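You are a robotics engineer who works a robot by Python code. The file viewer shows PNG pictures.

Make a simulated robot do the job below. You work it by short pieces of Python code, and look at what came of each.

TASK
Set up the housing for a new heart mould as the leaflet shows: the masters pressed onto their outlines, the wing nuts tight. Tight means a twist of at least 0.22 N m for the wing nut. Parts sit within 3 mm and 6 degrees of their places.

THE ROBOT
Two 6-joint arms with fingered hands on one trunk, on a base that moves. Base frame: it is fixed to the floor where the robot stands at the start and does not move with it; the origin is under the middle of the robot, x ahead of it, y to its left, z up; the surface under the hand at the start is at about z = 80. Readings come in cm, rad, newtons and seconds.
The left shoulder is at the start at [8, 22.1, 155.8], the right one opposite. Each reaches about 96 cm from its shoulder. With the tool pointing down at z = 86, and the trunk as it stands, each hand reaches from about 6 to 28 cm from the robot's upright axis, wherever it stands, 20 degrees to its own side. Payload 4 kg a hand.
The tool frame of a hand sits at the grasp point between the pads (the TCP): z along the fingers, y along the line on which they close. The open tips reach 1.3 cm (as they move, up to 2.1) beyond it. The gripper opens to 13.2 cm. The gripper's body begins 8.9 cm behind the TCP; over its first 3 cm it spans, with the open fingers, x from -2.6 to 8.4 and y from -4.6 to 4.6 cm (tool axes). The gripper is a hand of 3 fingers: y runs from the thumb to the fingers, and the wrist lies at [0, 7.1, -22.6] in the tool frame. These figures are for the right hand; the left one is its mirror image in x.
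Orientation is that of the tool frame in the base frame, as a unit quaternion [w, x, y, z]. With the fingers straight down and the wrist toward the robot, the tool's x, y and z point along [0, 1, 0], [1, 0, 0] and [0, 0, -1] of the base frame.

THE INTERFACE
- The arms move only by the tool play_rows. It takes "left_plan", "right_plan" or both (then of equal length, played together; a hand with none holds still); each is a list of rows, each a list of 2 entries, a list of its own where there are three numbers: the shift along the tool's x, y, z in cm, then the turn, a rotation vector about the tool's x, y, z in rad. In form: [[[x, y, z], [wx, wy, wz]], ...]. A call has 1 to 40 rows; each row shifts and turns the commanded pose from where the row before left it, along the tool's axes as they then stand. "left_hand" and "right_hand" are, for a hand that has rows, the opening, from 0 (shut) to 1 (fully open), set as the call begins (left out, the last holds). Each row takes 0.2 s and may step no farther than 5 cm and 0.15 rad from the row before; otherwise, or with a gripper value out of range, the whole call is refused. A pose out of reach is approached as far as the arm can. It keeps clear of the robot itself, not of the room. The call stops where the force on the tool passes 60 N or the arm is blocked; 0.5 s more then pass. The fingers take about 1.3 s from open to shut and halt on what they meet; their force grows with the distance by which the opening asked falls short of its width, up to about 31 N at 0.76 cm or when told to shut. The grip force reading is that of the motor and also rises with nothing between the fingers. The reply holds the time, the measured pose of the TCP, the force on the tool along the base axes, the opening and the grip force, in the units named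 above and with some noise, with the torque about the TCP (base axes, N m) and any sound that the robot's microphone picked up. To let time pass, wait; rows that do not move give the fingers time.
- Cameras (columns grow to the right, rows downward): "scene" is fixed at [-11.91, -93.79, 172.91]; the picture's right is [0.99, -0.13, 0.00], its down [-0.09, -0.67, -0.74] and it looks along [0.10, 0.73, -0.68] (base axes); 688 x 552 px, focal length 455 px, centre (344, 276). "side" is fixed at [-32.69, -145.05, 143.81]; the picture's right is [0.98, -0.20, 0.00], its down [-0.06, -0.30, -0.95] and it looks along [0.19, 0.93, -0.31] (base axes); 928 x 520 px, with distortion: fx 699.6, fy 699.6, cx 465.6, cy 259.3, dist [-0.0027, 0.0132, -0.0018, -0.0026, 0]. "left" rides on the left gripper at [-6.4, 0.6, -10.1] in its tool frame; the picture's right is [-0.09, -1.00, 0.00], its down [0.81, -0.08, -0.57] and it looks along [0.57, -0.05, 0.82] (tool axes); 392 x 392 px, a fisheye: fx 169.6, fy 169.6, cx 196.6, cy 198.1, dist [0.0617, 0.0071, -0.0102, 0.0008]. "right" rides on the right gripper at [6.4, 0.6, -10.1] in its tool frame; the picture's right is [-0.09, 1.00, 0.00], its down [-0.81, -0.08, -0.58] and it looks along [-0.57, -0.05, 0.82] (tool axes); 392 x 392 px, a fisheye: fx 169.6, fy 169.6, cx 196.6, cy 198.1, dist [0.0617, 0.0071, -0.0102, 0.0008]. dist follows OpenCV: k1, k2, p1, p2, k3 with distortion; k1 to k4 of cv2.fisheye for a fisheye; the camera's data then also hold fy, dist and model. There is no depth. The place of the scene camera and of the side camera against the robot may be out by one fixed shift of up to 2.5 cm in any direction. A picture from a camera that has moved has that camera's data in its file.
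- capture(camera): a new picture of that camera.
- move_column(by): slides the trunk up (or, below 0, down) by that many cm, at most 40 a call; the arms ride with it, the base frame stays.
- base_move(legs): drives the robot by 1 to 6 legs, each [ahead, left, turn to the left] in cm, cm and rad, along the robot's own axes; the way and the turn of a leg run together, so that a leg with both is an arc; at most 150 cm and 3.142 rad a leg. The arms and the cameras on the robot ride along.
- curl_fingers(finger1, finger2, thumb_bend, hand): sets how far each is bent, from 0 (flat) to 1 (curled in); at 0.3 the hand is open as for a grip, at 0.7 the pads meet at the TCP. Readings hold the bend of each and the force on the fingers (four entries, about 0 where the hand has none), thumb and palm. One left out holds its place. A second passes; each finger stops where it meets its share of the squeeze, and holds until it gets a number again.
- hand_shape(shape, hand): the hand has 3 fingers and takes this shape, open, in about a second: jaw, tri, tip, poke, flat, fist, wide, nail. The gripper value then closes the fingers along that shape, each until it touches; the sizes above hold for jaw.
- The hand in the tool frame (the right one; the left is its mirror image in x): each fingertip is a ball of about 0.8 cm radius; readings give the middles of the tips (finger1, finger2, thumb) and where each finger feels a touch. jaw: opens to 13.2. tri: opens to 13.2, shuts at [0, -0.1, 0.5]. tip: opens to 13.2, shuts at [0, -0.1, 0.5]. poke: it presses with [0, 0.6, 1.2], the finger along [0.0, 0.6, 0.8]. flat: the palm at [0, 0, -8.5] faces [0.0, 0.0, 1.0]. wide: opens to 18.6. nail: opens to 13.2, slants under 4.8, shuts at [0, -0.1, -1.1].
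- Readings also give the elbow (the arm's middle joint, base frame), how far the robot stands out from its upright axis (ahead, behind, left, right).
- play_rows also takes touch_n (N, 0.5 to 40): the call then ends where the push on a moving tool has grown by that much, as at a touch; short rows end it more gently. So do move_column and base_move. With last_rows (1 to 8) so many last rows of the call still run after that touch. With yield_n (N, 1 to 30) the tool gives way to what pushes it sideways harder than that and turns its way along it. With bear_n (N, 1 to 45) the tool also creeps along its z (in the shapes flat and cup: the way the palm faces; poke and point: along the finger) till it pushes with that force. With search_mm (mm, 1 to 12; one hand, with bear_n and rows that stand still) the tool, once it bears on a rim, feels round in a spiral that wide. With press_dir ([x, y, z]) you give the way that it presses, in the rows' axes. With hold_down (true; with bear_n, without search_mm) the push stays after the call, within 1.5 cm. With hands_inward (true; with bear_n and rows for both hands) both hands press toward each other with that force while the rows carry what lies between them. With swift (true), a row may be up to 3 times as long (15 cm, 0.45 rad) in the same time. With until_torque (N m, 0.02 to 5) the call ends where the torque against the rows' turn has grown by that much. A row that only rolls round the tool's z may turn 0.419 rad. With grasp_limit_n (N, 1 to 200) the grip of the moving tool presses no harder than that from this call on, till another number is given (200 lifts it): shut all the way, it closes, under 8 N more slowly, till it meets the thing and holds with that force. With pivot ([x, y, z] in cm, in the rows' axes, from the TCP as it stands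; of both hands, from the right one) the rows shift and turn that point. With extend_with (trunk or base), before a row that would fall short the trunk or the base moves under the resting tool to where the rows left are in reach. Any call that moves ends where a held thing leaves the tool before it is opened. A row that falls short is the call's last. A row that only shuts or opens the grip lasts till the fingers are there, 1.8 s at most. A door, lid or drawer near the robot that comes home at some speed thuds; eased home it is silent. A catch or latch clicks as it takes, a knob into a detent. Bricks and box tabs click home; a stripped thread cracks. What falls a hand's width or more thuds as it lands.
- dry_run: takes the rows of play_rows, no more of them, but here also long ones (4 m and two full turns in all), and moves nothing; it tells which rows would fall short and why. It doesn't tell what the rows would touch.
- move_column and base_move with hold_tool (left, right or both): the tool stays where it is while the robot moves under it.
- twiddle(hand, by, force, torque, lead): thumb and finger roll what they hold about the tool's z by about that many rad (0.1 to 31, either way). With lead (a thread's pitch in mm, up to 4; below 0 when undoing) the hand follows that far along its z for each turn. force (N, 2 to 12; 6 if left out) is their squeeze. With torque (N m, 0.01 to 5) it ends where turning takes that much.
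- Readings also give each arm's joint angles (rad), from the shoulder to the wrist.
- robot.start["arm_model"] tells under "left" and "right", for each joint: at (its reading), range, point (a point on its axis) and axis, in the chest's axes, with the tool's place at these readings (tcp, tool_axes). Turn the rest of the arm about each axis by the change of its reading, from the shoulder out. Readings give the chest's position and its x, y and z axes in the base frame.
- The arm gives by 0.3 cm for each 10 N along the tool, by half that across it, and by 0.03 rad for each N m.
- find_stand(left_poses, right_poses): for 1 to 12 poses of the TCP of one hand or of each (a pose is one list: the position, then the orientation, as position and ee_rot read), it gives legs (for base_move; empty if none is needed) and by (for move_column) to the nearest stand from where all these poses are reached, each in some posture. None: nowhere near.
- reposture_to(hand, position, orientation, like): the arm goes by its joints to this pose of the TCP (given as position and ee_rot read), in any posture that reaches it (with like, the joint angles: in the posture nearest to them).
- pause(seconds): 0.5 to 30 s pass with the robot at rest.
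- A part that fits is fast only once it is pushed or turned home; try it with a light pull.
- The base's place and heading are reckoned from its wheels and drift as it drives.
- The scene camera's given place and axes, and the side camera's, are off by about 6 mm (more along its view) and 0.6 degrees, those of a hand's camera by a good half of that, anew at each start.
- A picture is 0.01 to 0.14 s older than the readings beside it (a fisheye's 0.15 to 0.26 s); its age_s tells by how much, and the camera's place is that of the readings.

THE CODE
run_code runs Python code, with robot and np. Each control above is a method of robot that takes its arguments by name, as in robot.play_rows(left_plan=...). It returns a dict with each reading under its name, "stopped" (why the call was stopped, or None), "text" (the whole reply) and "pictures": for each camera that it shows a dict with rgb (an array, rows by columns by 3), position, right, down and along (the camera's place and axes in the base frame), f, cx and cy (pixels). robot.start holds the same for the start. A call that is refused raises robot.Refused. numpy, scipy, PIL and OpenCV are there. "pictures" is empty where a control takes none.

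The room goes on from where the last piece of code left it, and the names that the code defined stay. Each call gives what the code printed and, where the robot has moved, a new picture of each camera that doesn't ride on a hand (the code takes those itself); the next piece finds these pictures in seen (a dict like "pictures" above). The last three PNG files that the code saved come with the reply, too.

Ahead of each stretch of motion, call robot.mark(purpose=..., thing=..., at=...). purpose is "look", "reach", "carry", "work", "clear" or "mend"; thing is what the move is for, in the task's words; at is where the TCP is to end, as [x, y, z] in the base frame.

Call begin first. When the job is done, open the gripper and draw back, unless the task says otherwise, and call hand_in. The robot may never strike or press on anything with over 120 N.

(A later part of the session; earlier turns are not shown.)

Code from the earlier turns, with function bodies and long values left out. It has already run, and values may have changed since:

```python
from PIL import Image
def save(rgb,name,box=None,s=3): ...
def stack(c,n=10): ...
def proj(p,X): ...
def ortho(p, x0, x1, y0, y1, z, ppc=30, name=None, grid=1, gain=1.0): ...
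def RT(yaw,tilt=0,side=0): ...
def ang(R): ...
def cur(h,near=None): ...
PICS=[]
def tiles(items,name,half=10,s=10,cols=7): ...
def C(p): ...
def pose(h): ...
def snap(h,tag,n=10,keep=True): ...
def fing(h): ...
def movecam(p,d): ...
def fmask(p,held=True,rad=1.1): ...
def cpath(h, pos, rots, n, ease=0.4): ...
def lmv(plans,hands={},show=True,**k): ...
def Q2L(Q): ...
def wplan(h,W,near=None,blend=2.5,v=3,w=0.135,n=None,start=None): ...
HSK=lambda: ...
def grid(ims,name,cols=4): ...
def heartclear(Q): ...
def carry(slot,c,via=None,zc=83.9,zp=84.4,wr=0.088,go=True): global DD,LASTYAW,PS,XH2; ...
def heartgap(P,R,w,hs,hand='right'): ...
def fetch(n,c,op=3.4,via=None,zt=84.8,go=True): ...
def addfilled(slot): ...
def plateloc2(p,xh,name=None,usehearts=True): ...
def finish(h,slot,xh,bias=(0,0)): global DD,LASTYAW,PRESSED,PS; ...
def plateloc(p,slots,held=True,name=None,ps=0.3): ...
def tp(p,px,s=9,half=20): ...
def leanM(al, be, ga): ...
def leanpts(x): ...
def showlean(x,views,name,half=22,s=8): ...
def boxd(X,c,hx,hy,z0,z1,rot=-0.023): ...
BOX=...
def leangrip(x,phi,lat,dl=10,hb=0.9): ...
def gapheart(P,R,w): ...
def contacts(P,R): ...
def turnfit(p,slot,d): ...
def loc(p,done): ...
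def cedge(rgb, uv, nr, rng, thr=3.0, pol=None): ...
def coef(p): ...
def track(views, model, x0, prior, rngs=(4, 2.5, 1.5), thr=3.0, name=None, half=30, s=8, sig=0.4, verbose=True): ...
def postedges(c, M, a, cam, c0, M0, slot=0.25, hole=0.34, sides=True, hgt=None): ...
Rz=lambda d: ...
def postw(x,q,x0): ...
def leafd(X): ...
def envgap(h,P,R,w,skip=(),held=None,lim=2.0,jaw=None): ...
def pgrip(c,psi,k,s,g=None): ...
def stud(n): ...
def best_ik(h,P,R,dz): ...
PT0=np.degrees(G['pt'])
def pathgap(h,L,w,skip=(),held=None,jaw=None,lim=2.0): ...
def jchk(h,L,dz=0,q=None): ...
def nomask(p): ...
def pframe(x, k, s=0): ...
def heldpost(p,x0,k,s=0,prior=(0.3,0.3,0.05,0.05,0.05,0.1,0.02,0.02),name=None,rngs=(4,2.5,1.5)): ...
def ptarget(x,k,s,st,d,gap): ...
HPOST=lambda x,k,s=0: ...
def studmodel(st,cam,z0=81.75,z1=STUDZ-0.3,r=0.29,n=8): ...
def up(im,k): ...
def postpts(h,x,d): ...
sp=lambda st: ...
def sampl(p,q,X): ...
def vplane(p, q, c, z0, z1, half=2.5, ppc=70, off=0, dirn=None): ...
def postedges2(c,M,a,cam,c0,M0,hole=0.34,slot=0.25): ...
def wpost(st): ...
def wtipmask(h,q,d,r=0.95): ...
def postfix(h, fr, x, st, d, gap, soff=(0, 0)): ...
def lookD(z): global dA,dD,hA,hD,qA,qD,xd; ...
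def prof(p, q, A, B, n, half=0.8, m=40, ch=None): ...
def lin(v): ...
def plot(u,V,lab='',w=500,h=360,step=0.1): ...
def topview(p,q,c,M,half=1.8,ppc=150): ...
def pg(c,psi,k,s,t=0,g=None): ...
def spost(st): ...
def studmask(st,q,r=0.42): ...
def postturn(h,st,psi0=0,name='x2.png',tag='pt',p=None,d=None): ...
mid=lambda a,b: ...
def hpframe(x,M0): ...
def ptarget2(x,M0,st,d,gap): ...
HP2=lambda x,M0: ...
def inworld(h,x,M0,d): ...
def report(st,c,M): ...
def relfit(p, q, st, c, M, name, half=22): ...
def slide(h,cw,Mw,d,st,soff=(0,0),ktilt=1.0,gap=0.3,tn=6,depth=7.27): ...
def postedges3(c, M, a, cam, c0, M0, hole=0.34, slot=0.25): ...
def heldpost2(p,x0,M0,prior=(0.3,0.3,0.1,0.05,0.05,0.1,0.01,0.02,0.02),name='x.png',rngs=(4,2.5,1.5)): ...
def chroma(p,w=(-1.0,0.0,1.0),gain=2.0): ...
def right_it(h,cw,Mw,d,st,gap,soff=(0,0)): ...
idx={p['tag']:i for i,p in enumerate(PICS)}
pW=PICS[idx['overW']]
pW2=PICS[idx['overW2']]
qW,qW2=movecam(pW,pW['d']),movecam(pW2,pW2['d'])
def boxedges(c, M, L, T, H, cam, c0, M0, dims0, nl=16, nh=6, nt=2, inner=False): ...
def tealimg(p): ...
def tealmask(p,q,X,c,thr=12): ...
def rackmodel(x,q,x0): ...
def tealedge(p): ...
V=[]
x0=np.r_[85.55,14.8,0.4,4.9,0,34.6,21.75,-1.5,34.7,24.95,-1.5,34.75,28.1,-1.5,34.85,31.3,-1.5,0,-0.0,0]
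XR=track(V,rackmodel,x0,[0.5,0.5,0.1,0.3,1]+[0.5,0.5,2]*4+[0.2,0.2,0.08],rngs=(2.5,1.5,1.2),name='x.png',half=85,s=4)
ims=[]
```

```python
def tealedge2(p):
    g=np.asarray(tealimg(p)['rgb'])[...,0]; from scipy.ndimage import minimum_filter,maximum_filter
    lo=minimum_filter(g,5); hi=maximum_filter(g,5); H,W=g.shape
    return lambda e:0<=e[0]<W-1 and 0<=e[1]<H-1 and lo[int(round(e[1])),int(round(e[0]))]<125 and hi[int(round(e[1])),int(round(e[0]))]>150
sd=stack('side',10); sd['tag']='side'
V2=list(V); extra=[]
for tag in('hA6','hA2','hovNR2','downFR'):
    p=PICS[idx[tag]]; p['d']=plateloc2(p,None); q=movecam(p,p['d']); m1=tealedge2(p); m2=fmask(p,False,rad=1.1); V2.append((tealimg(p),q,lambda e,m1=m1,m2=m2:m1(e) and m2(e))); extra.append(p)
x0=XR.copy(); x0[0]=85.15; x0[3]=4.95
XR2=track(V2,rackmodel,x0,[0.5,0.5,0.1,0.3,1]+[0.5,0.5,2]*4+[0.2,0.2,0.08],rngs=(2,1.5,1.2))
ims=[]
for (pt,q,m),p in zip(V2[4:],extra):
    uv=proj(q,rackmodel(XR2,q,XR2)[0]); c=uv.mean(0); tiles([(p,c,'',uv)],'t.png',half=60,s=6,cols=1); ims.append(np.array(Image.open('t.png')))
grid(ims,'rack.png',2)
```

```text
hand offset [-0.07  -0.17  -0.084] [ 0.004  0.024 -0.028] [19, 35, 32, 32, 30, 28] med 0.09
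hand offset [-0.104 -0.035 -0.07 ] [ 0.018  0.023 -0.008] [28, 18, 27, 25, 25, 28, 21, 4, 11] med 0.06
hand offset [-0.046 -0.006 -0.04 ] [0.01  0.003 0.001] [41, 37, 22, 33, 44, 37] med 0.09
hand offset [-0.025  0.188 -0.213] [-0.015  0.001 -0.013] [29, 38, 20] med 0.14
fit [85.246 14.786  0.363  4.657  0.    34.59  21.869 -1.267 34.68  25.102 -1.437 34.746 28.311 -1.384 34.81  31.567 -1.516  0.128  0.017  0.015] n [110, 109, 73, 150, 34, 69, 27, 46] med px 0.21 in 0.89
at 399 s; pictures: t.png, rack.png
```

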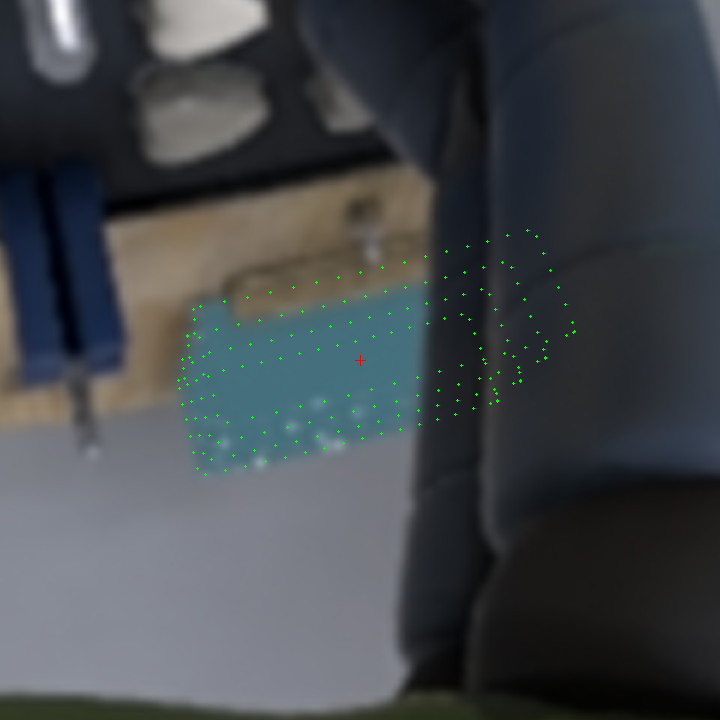

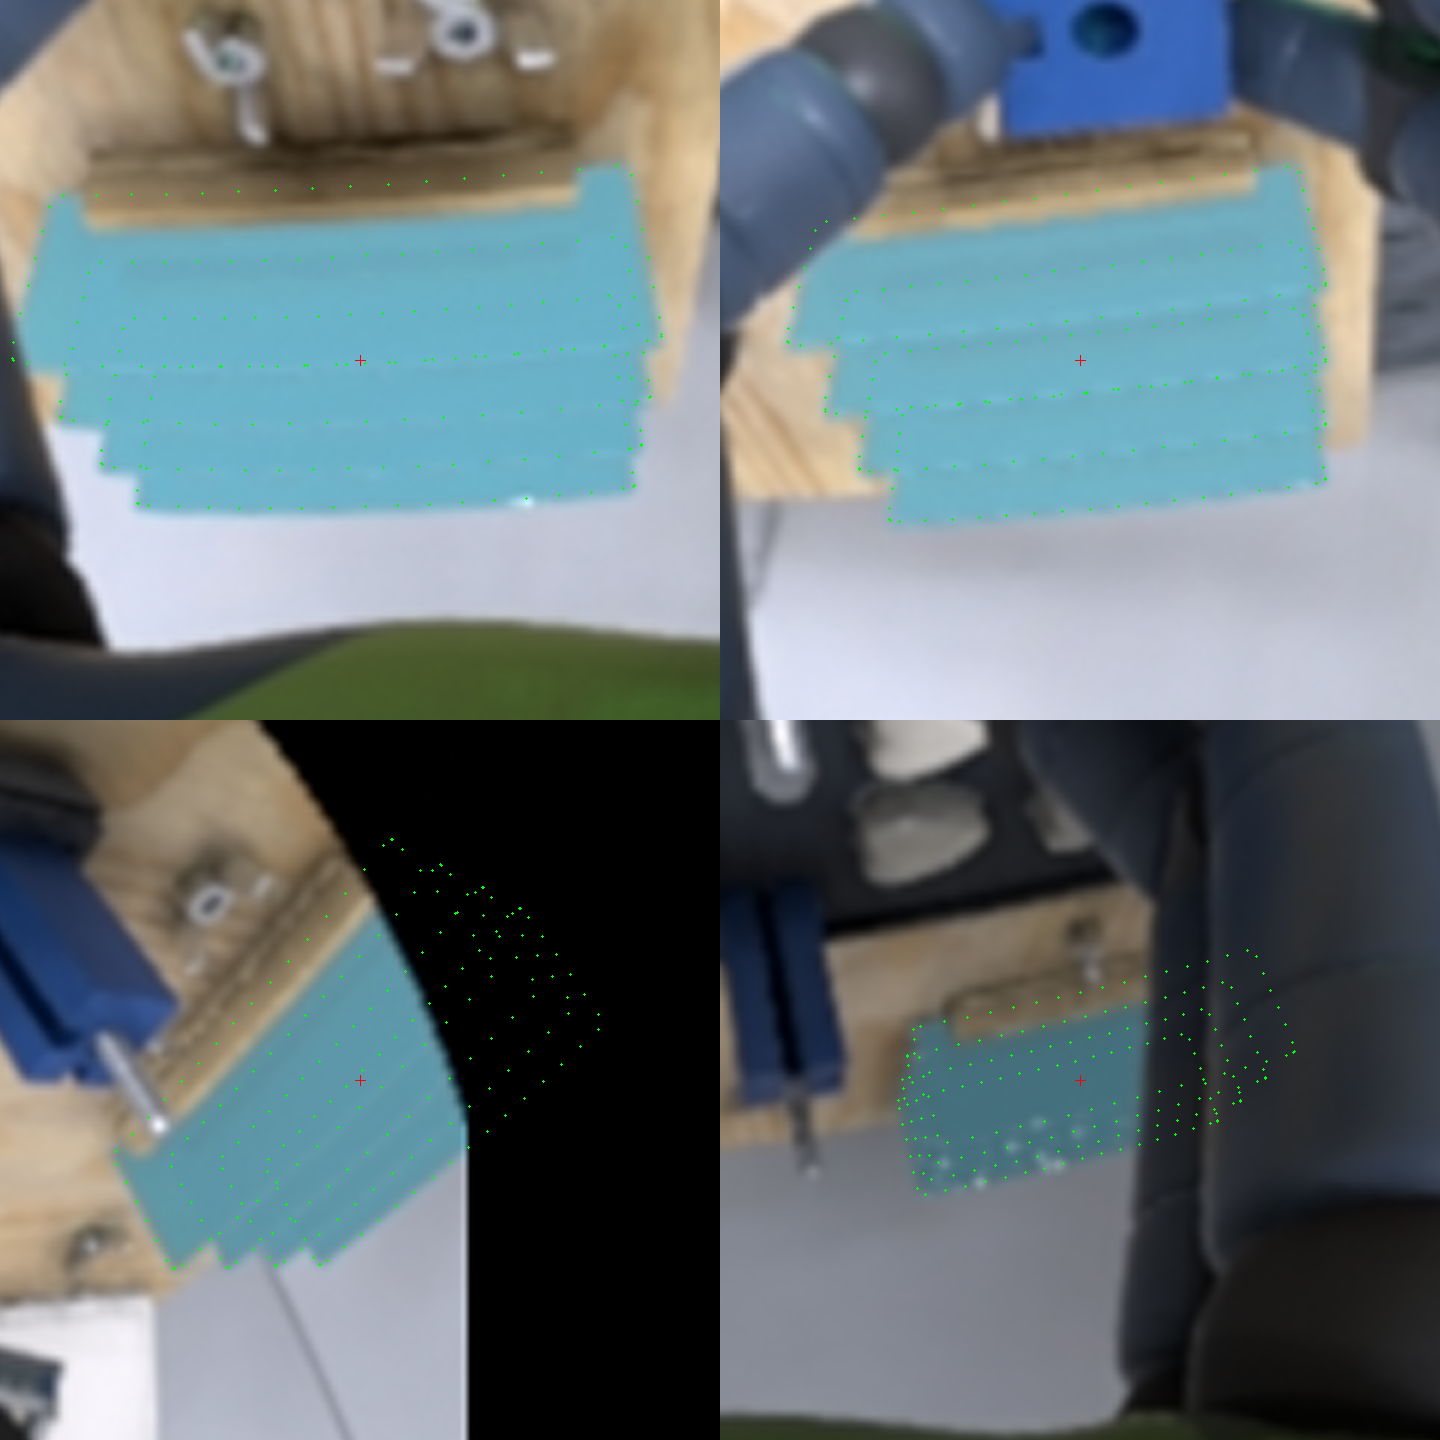

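```python
print([(i,p['tag'],np.round(p['tcp'][0],0).tolist(),np.round(ang(p['tcp'][1]),0).tolist()) for i,p in enumerate(PICS) if p.get('hand')=='right' and p['tcp'][0][0]>40 and p['tcp'][0][1]<-10]); print(BOX['rails'],BOX['frL'],BOX['frN'])
sc=stack('scene',10); sc['tag']='scene'
save(sc['rgb'],'a.png',(515,290,655,390),9)
```

```text
[(1, 'start', [60.0, -22.0, 94.0], [0.0, -0.0, 0.0]), (25, 'fallen1', [51.0, -15.0, 85.0], [165.0, -0.0, 0.0]), (26, 'fallen2', [48.0, -15.0, 80.0], [168.0, -0.0, 0.0]), (27, 'fallen3', [44.0, -15.0, 80.0], [170.0, -0.0, -0.0]), (37, 'overA', [54.0, -12.0, 91.0], [144.0, -0.0, 0.0]), (39, 'atA', [54.0, -12.0, 84.0], [144.0, -0.0, -0.0]), (41, 'gripA', [54.0, -12.0, 84.0], [144.0, -0.0, -0.0]), (55, 'overC', [70.0, -24.0, 88.0], [107.0, 6.0, -12.0]), (59, 'highB', [70.0, -17.0, 96.0], [85.0, 10.0, -33.0]), (60, 'overB', [70.0, -17.0, 88.0], [85.0, 10.0, -33.0])]
(array([ 56. , -26.7]), 10, 5, 80, 81.4) (array([ 56.19, -18.45]), 9.75, 1.5, 81.3, 82.25) (array([ 47.75, -26.51]), 1.5, 9.75, 81.3, 82.25)
at 399 s; pictures: a.png
```

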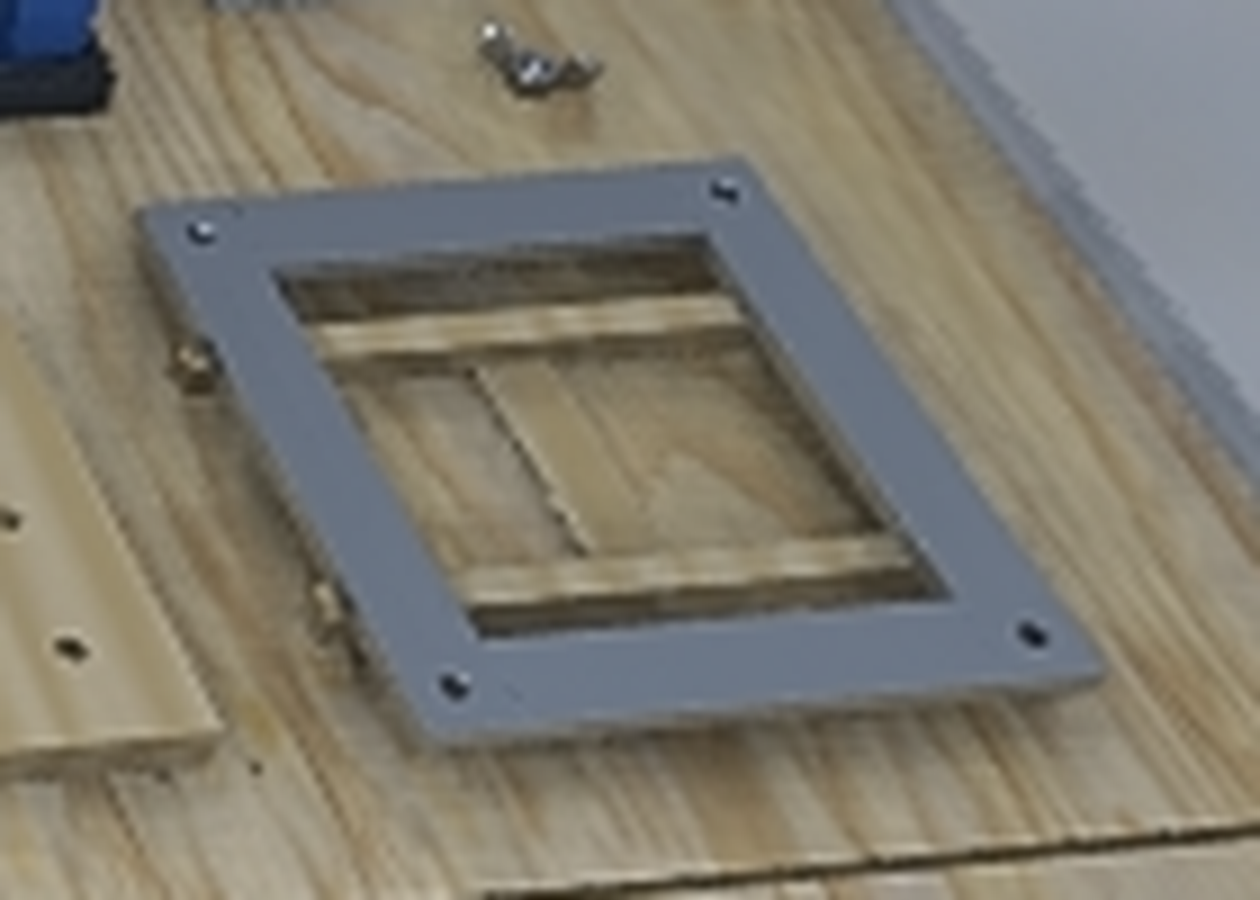

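```python
ortho(C(PICS[1]),44,68,-39,-15,81.5,40,name='a.png',grid=2); ortho(C(PICS[55]),44,68,-39,-15,81.5,40,name='b.png',grid=2)
grid([np.array(Image.open(n)) for n in('a.png','b.png')],'t.png',2)
grid([up(PICS[i]['rgb'],2) for i in(25,26,37,60)],'rack.png',2)
```

```text
at 399 s; pictures: b.png, t.png, rack.png
```

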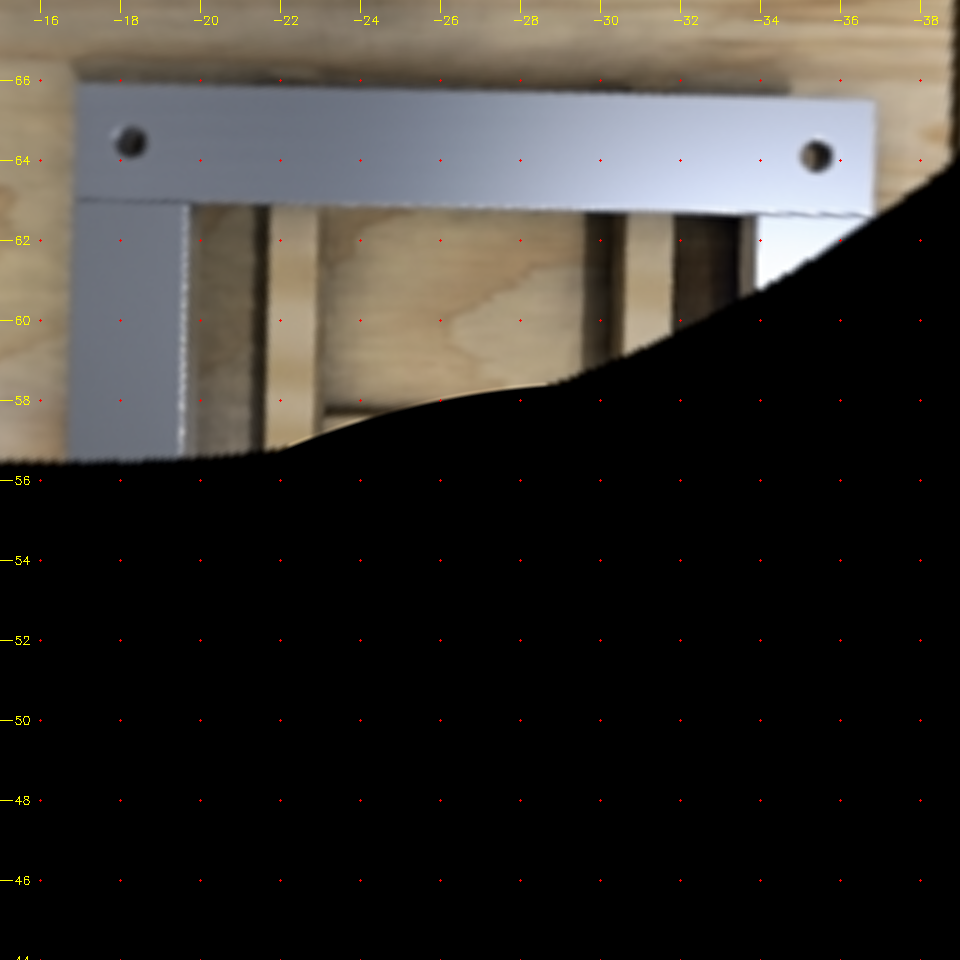

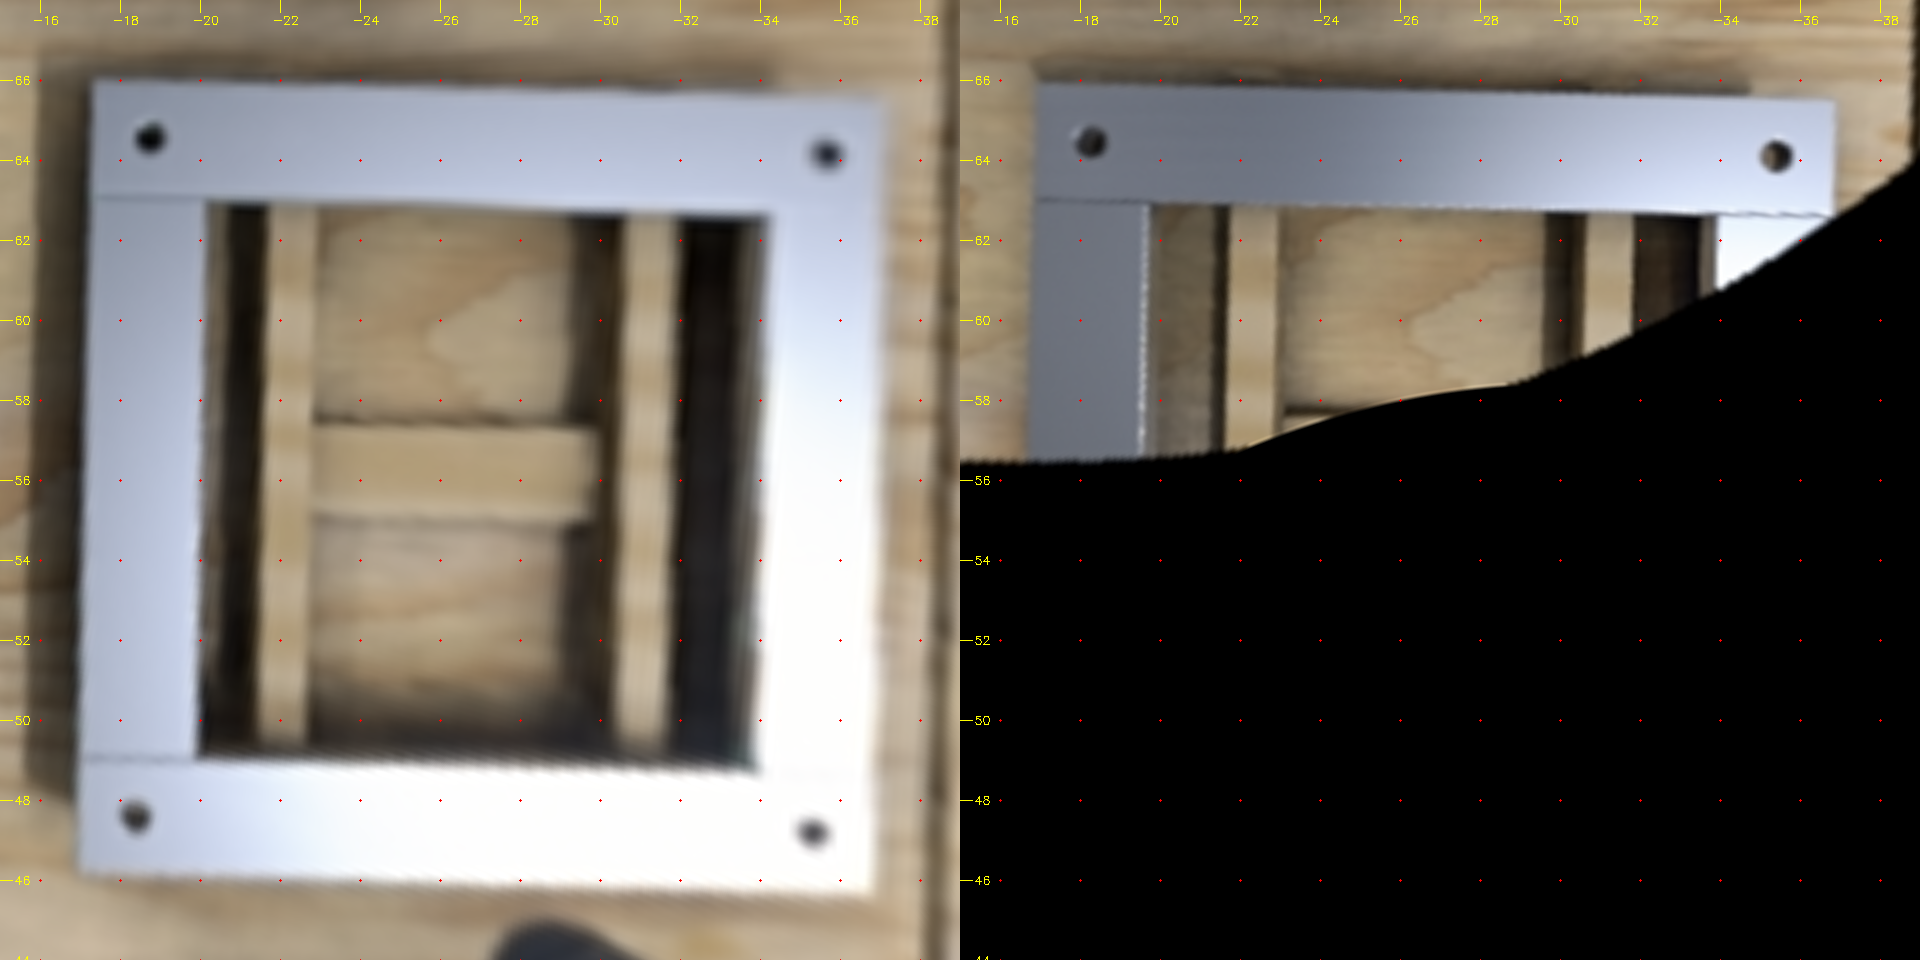

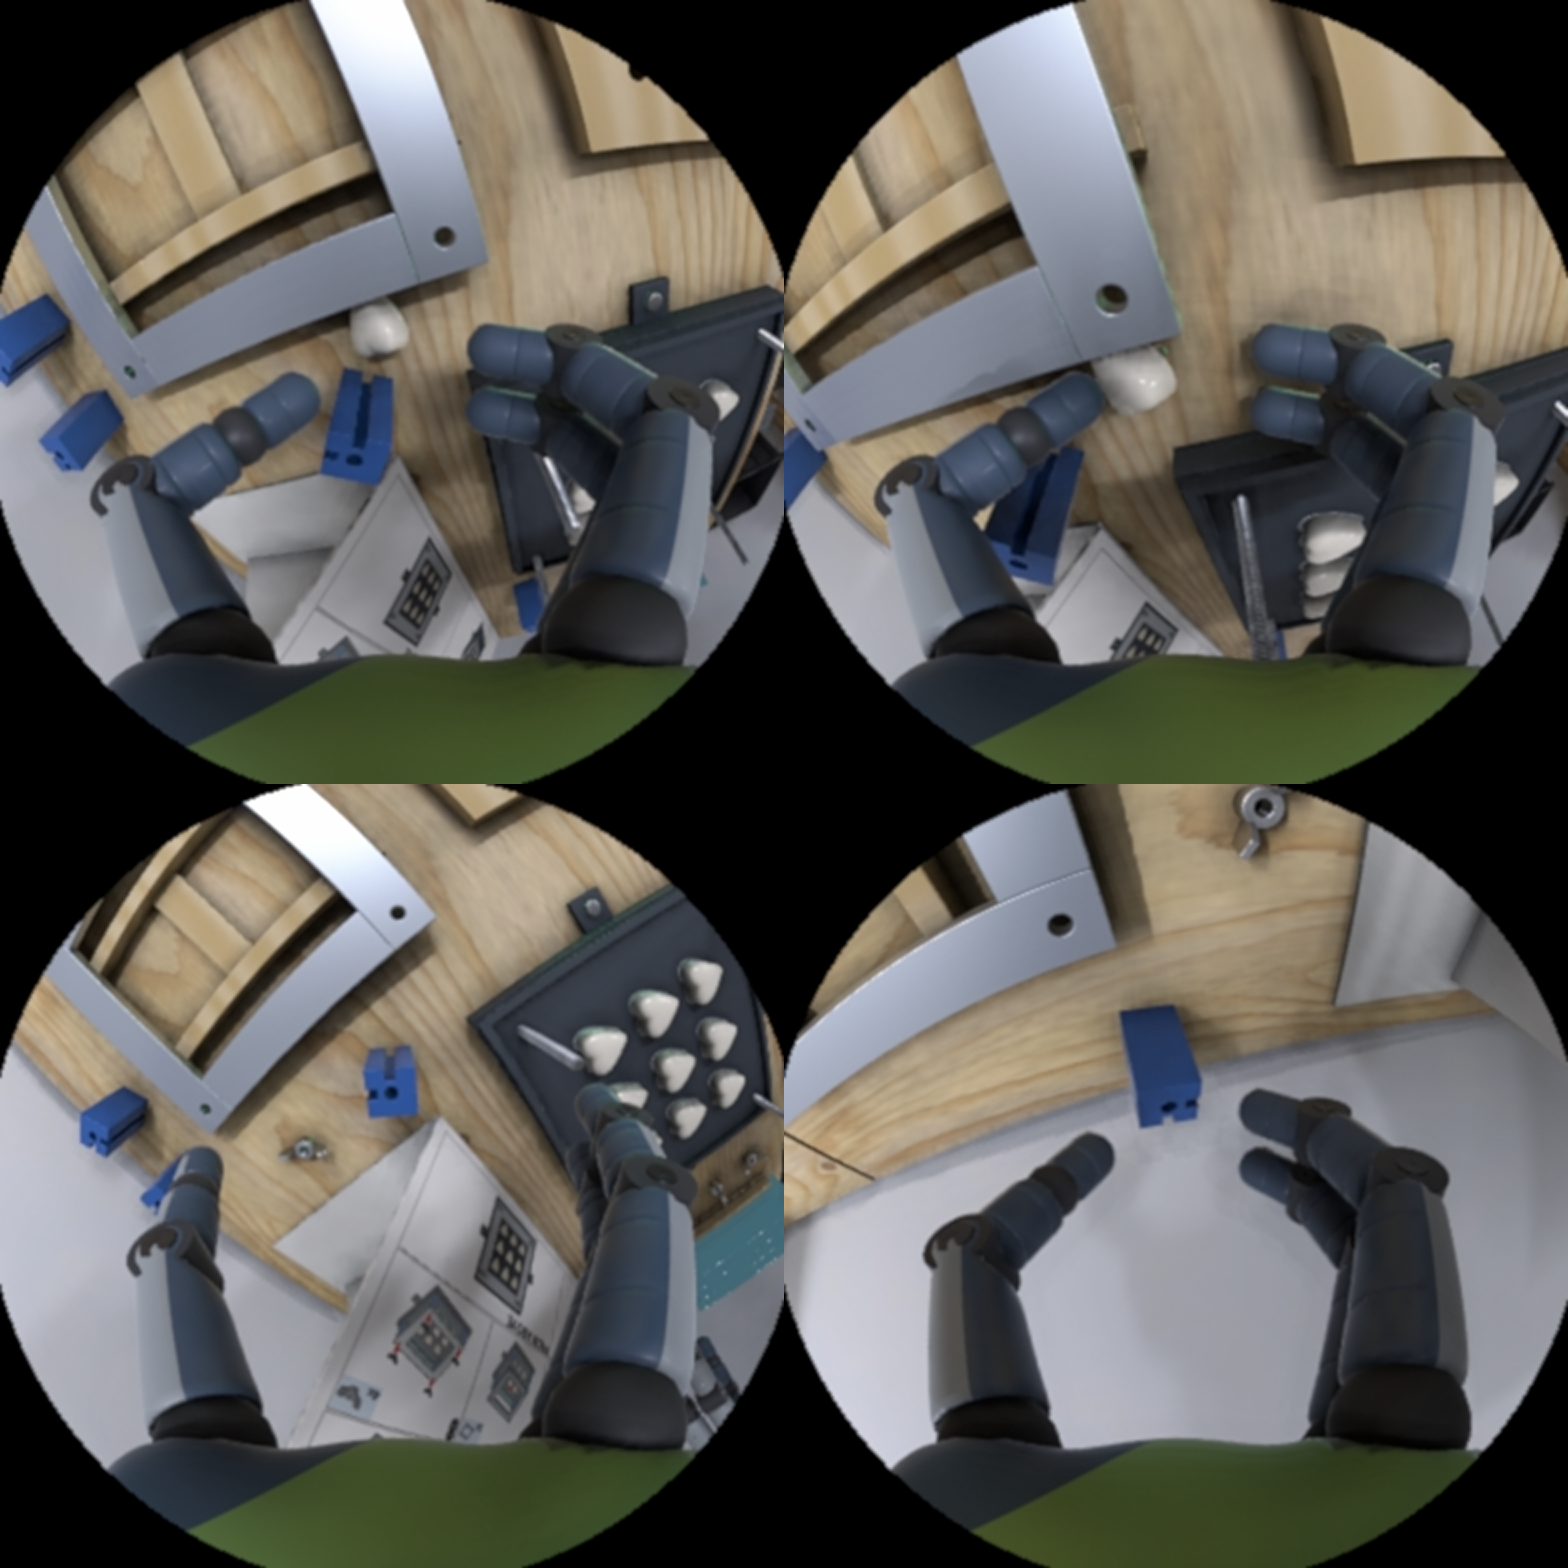

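```python
def frameedges(c,M,a,b,th,hr,cam,c0,M0,hp=8.2,n=12,bottom=True):
    # c: middle of the top. Top edges all round, the bottom edges of faces that the camera sees, the holes' rims
    v=M0.T@(cam-c0); X=[];T=[]; N=[np.array([np.cos(k*np.pi/2),np.sin(k*np.pi/2),0]) for k in range(4)]
    for k in range(4):
        nn,t=N[k],N[(k+1)%4]
        for r,r0,sg in((a,9.75,1),(b,6.75,-1)):
            for u in np.linspace(-0.92,0.92,n)*r0:
                w=sg*(v@nn-r0); D=np.linalg.norm(v-nn*r0-t*u); px=170*0.55*w/D**2*(1 if abs(v[2])>0 else 0)
                if px<0.3 or px>2.2: X.append(nn*r+t*u); T.append(t)
                if bottom and px>2.2: X.append(nn*r+t*u-[0,0,th]); T.append(t)
        for be in np.linspace(0,2*np.pi,10,endpoint=False): X.append((nn+t)*hp+[hr*np.cos(be),hr*np.sin(be),0]); T.append([-np.sin(be),np.cos(be),0])
    return np.array(X)@M.T+c,np.array(T)@M.T
FV=[1,25,26,37,55,59,60,idx['downFR']]
def framemodel(x,q,x0):
    c=x[:3].copy(); M=Rz(x[3]); X,T=frameedges(c,M,x[4],x[5],x[6],x[7],q['position'],x0[:3],Rz(x0[3]))
    R_=[[u,y,-x[6]] for y in x[8:12] for u in np.linspace(-5.5,5.5,8)]; X=np.vstack([X,np.array(R_)@M.T+c]); T=np.vstack([T,np.tile(M[:,0],(len(R_),1))])
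    return X+x[12+3*q['i']:15+3*q['i']],T
def infov(p,r=184): return lambda e:np.hypot(e[0]-196.6,e[1]-198.1)<r and e[1]<322
V=[]
for j,i in enumerate(FV):
    p=PICS[i]; m1=fmask(p,False,rad=1.2); m2=infov(p); V.append((p,dict(C(p),i=j),lambda e,m1=m1,m2=m2:m2(e) and m1(e)))
x0=np.r_[56,-26.7,82.25,-1.3,9.75,6.75,0.6,0.36,5.1,3.85,-3.85,-5.1,np.zeros(3*len(FV))]
XF=track(V,framemodel,x0,np.r_[0.5,0.5,0.3,2,0.3,0.3,0.5,0.1,[0.4]*4,[0.1]*3*len(FV)],rngs=(3,2,1.3,1.2))
ims=[]
for (p,q,m) in V[1:5]:
    uv=proj(q,framemodel(XF,q,XF)[0]); uv=uv[[m(e) for e in uv]]; tiles([(p,[130,115],'',uv)],'t.png',half=115,s=4,cols=1); ims.append(np.array(Image.open('t.png')))
grid(ims,'rack.png',2)
```

```text
fit [ 56.09  -26.685  82.218  -1.136   9.605   6.792   0.754   0.359   5.102   3.927  -3.859  -5.144  -0.056   0.002   0.023   0.014   0.038  -0.027   0.036   0.069   0.035
   0.031  -0.023  -0.033  -0.107   0.014  -0.072   0.156  -0.009  -0.011  -0.03   -0.05    0.01    0.004  -0.026   0.066] n [94, 78, 45, 83, 58, 22, 23, 18] med px 0.14 in 0.98
at 399 s; pictures: t.png, rack.png
```

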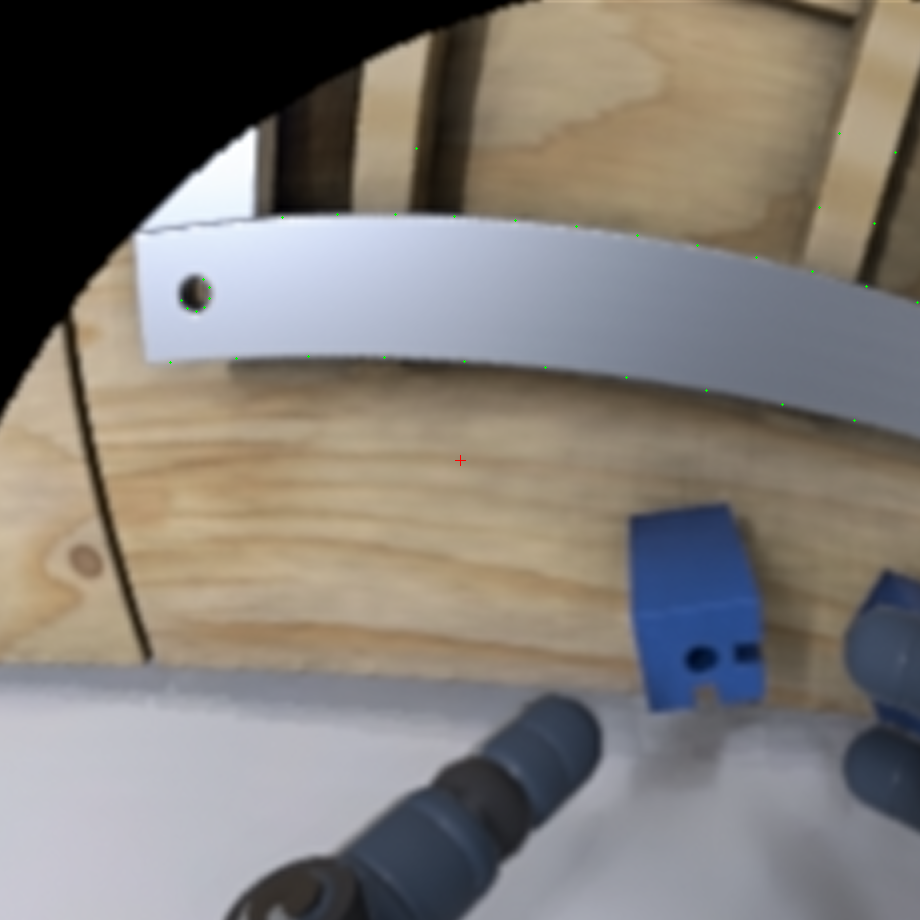

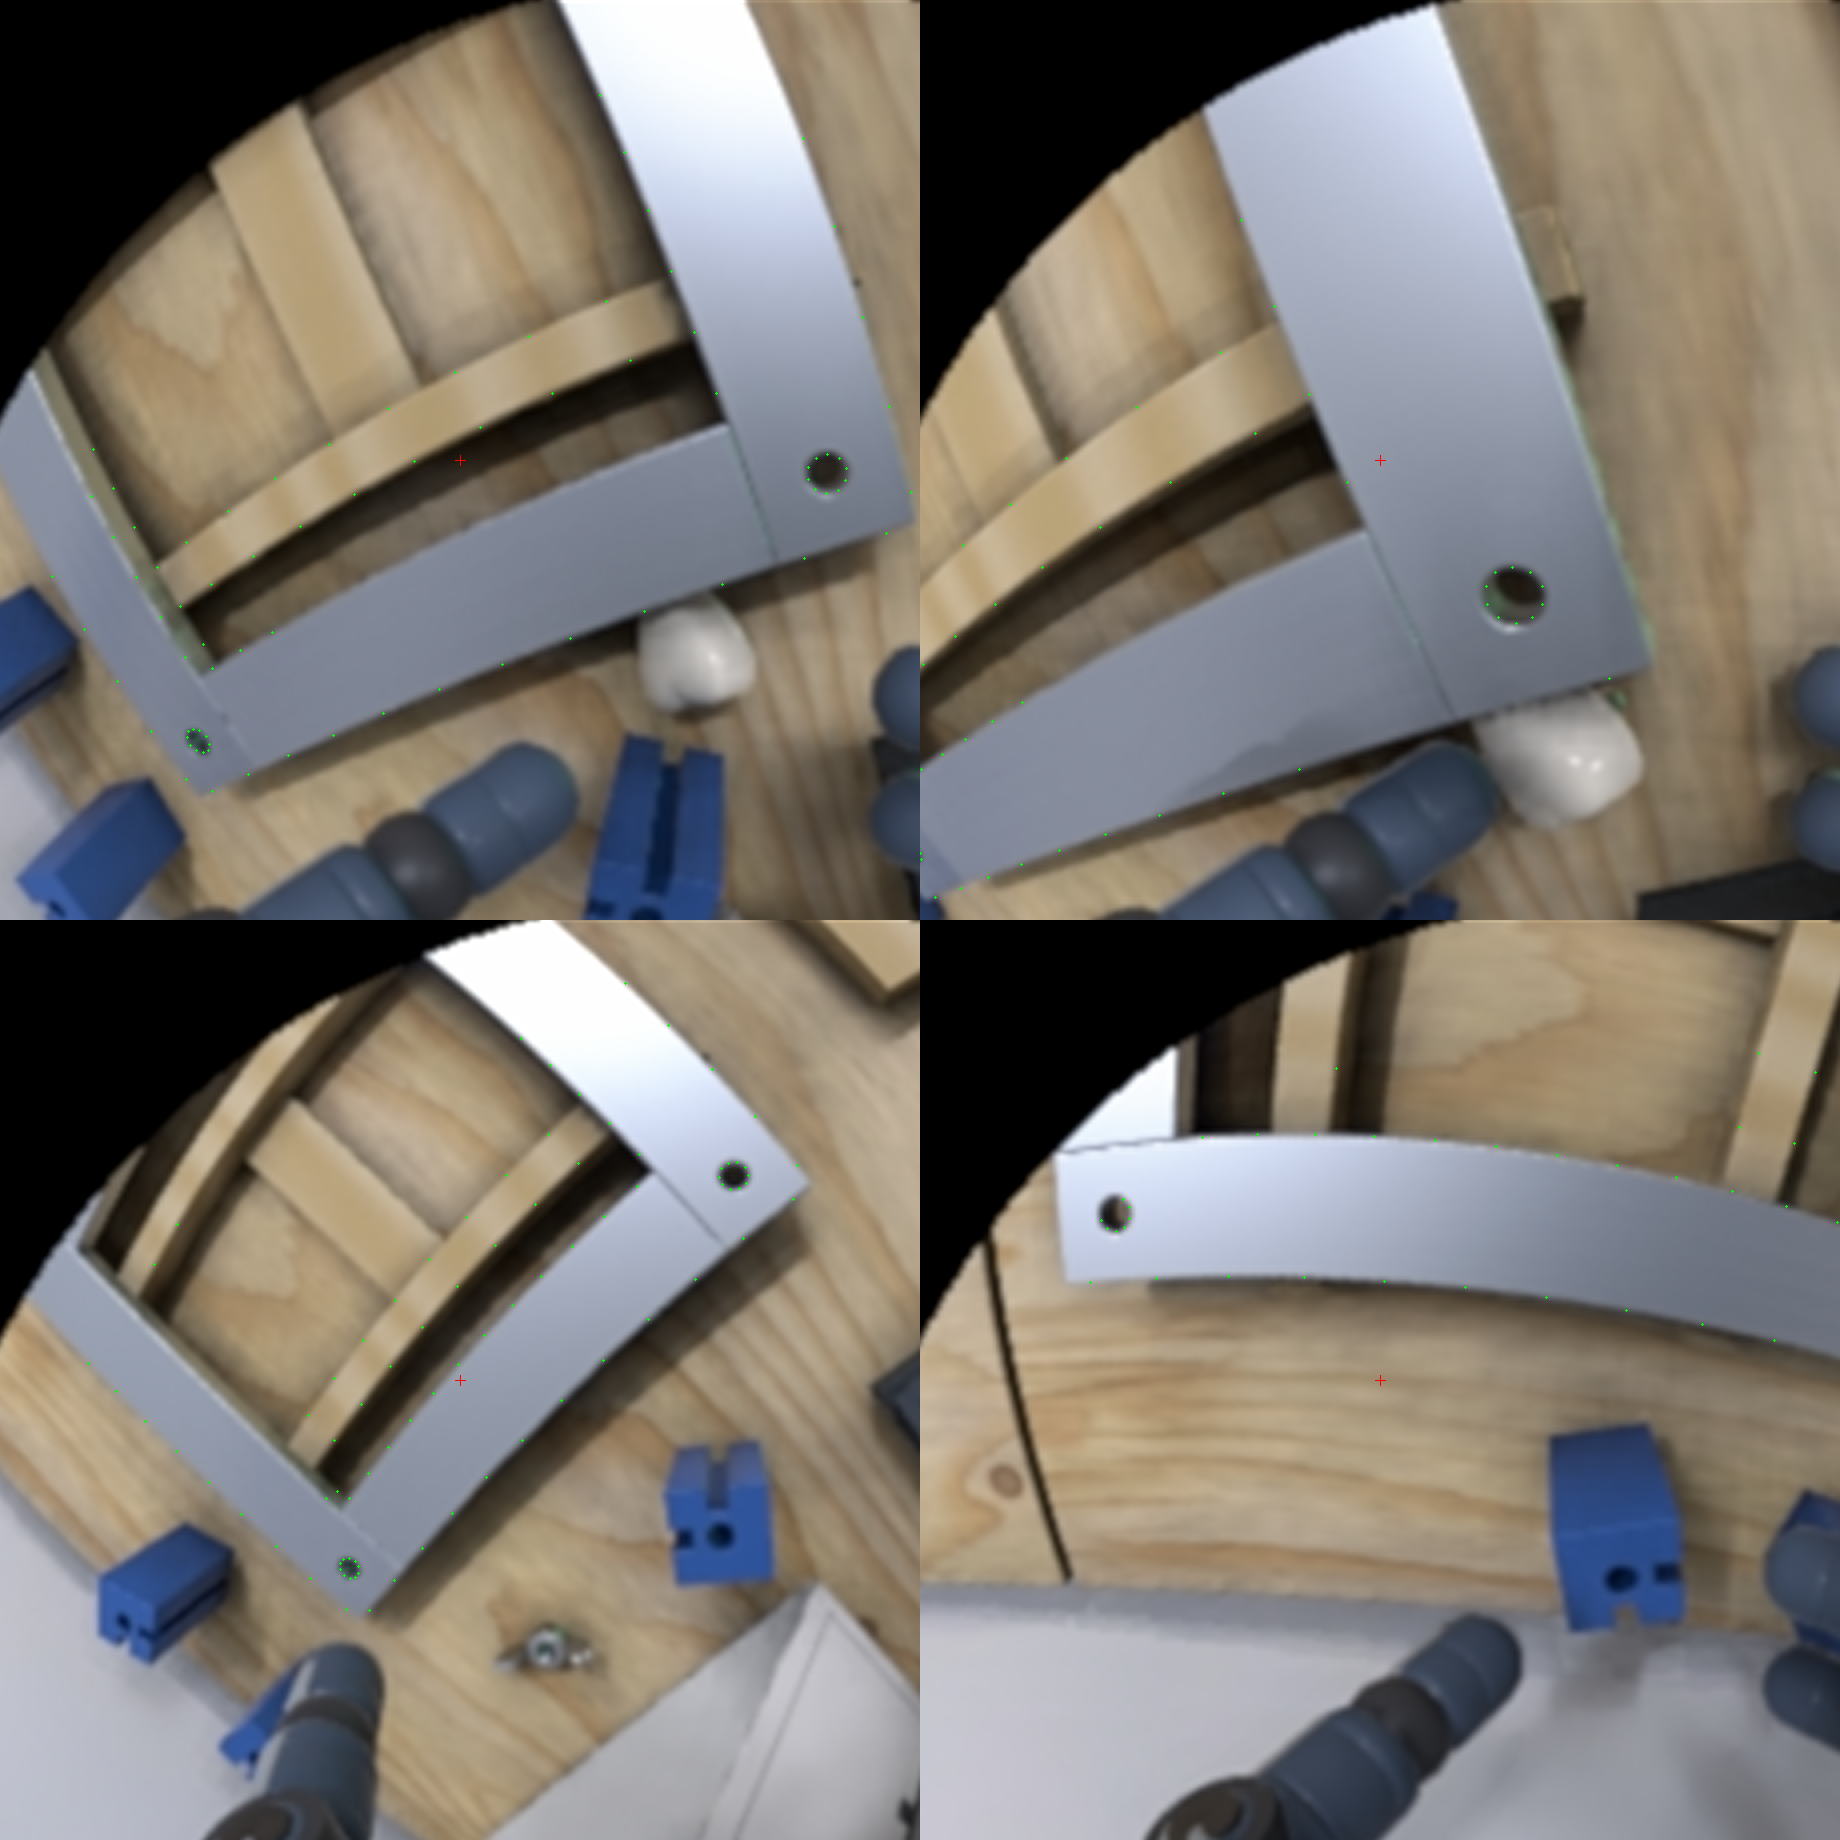

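```python
WTOP=85.45; WL,WT,WH=14.78,0.38,4.87
RW=[np.r_[XR2[5+3*i:8+3*i]] for i in range(4)]; print(RW)
c0=cur('right',93)
Q=wplan('right',[np.r_[c0[:2],92,c0[3:]],np.r_[45,-24,94.5,45,13,-15],np.r_[55,-32,96,-20,13,0],np.r_[55.9,-34.9,97.5,-91.1,0,0]],blend=4,v=3.5); LR=[pose('right')]+Q2L(Q)
jchk('right',LR); print(pathgap('right',LR[2:],4.4,jaw=True,lim=3))
def wgrip(i,yaw,t,depth=0.62,off=0.12):
    R=RT(yaw+RW[i][2],t,0); return np.r_[RW[i][:2],WTOP-depth]-R[:,2]*0.45-R[:,1]*off,R
Pw,Rw=wgrip(0,90,6); hov=Pw+[0,0,2.1]; n=len(LR)
LL=[pose('left')]*(n-10)+cpath('left',[(1,hov)],[(1,Rw)],8)+[(hov,Rw)]*2; jchk('left',LL); print(Pw)
```

```text
[array([34.59 , 21.869, -1.267]), array([34.68 , 25.102, -1.437]), array([34.746, 28.311, -1.384]), array([34.81 , 31.567, -1.516])]
right n 28 bad [12, 13, 14, 15, 16, 17, 18, 19, 20, 21] margins [ 0.76   0.743  0.764  2.139 -0.033  1.745] end [ 0.393  0.392  1.141  0.656 -1.779  1.257] dq 0.19
{'pNR': 2.4, 'rodNR': 1.9}
left n 28 bad [] margins [1.696 0.861 0.558 2.243 0.2   1.507] end [ 0.16  -0.257  1.629  0.583 -1.509  1.311] dq 0.06
[34.587 21.702 85.265]
at 399 s; pictures: none, as the robot has not moved
```

```python
Q=wplan('right',[np.r_[c0[:2],92.3,c0[3:]],np.r_[45,-24,93.5,45,17,-15],np.r_[56,-32,94,-20,20,0],np.r_[55.9,-34.9,97,-91.1,0,0]],blend=4,v=3.5); LR=[pose('right')]+Q2L(Q)
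ok=jchk('right',LR); print(pathgap('right',LR[2:],4.4,jaw=True,lim=3)); n=len(LR)
LL=[pose('left')]*(n-10)+cpath('left',[(1,hov)],[(1,Rw)],8)+[(hov,Rw)]*2
if ok:
    robot.mark(purpose='reach',thing='wall',at=Pw.tolist())
    r=lmv({'left':LL,'right':LR},{'right':4.4/13.2,'left':1.1/13.2}); fing('left')
    pH=snap('left','hovW1'); pF=snap('right','overFrame'); Image.fromarray(np.hstack([up(pH['rgb'],2),up(pF['rgb'],2)])).save('hov.png')
```

```text
right n 28 bad [] margins [0.76  0.737 0.757 2.139 0.1   1.755] end [ 0.393  0.394  1.122  0.654 -1.767  1.247] dq 0.19
{'pNR': 2.4, 'rodNR': 1.9}
t=405.7 stopped=None
 left [34.624 21.672 87.412 88.574  5.979  0.054] F=[-0.3 -0.1  0.3] T=[-0.01  0.    0.01] w=1.08 gf=0.1
 right [ 56.025 -34.87   96.987 -91.111  -0.122   0.054] F=[-0.2  0.3 -0.2] T=[0.02 0.   0.03] w=4.48 gf=0.0
 ff [0.1, 0.0, 0.1, 0.0, 0.0, 0.1] tips [[-1.19, 1.37, 0.46], [1.2, 1.38, 0.47], [-0.02, -1.52, 0.36]] [] []
at 406 s; pictures: scene, side, hov.png
```

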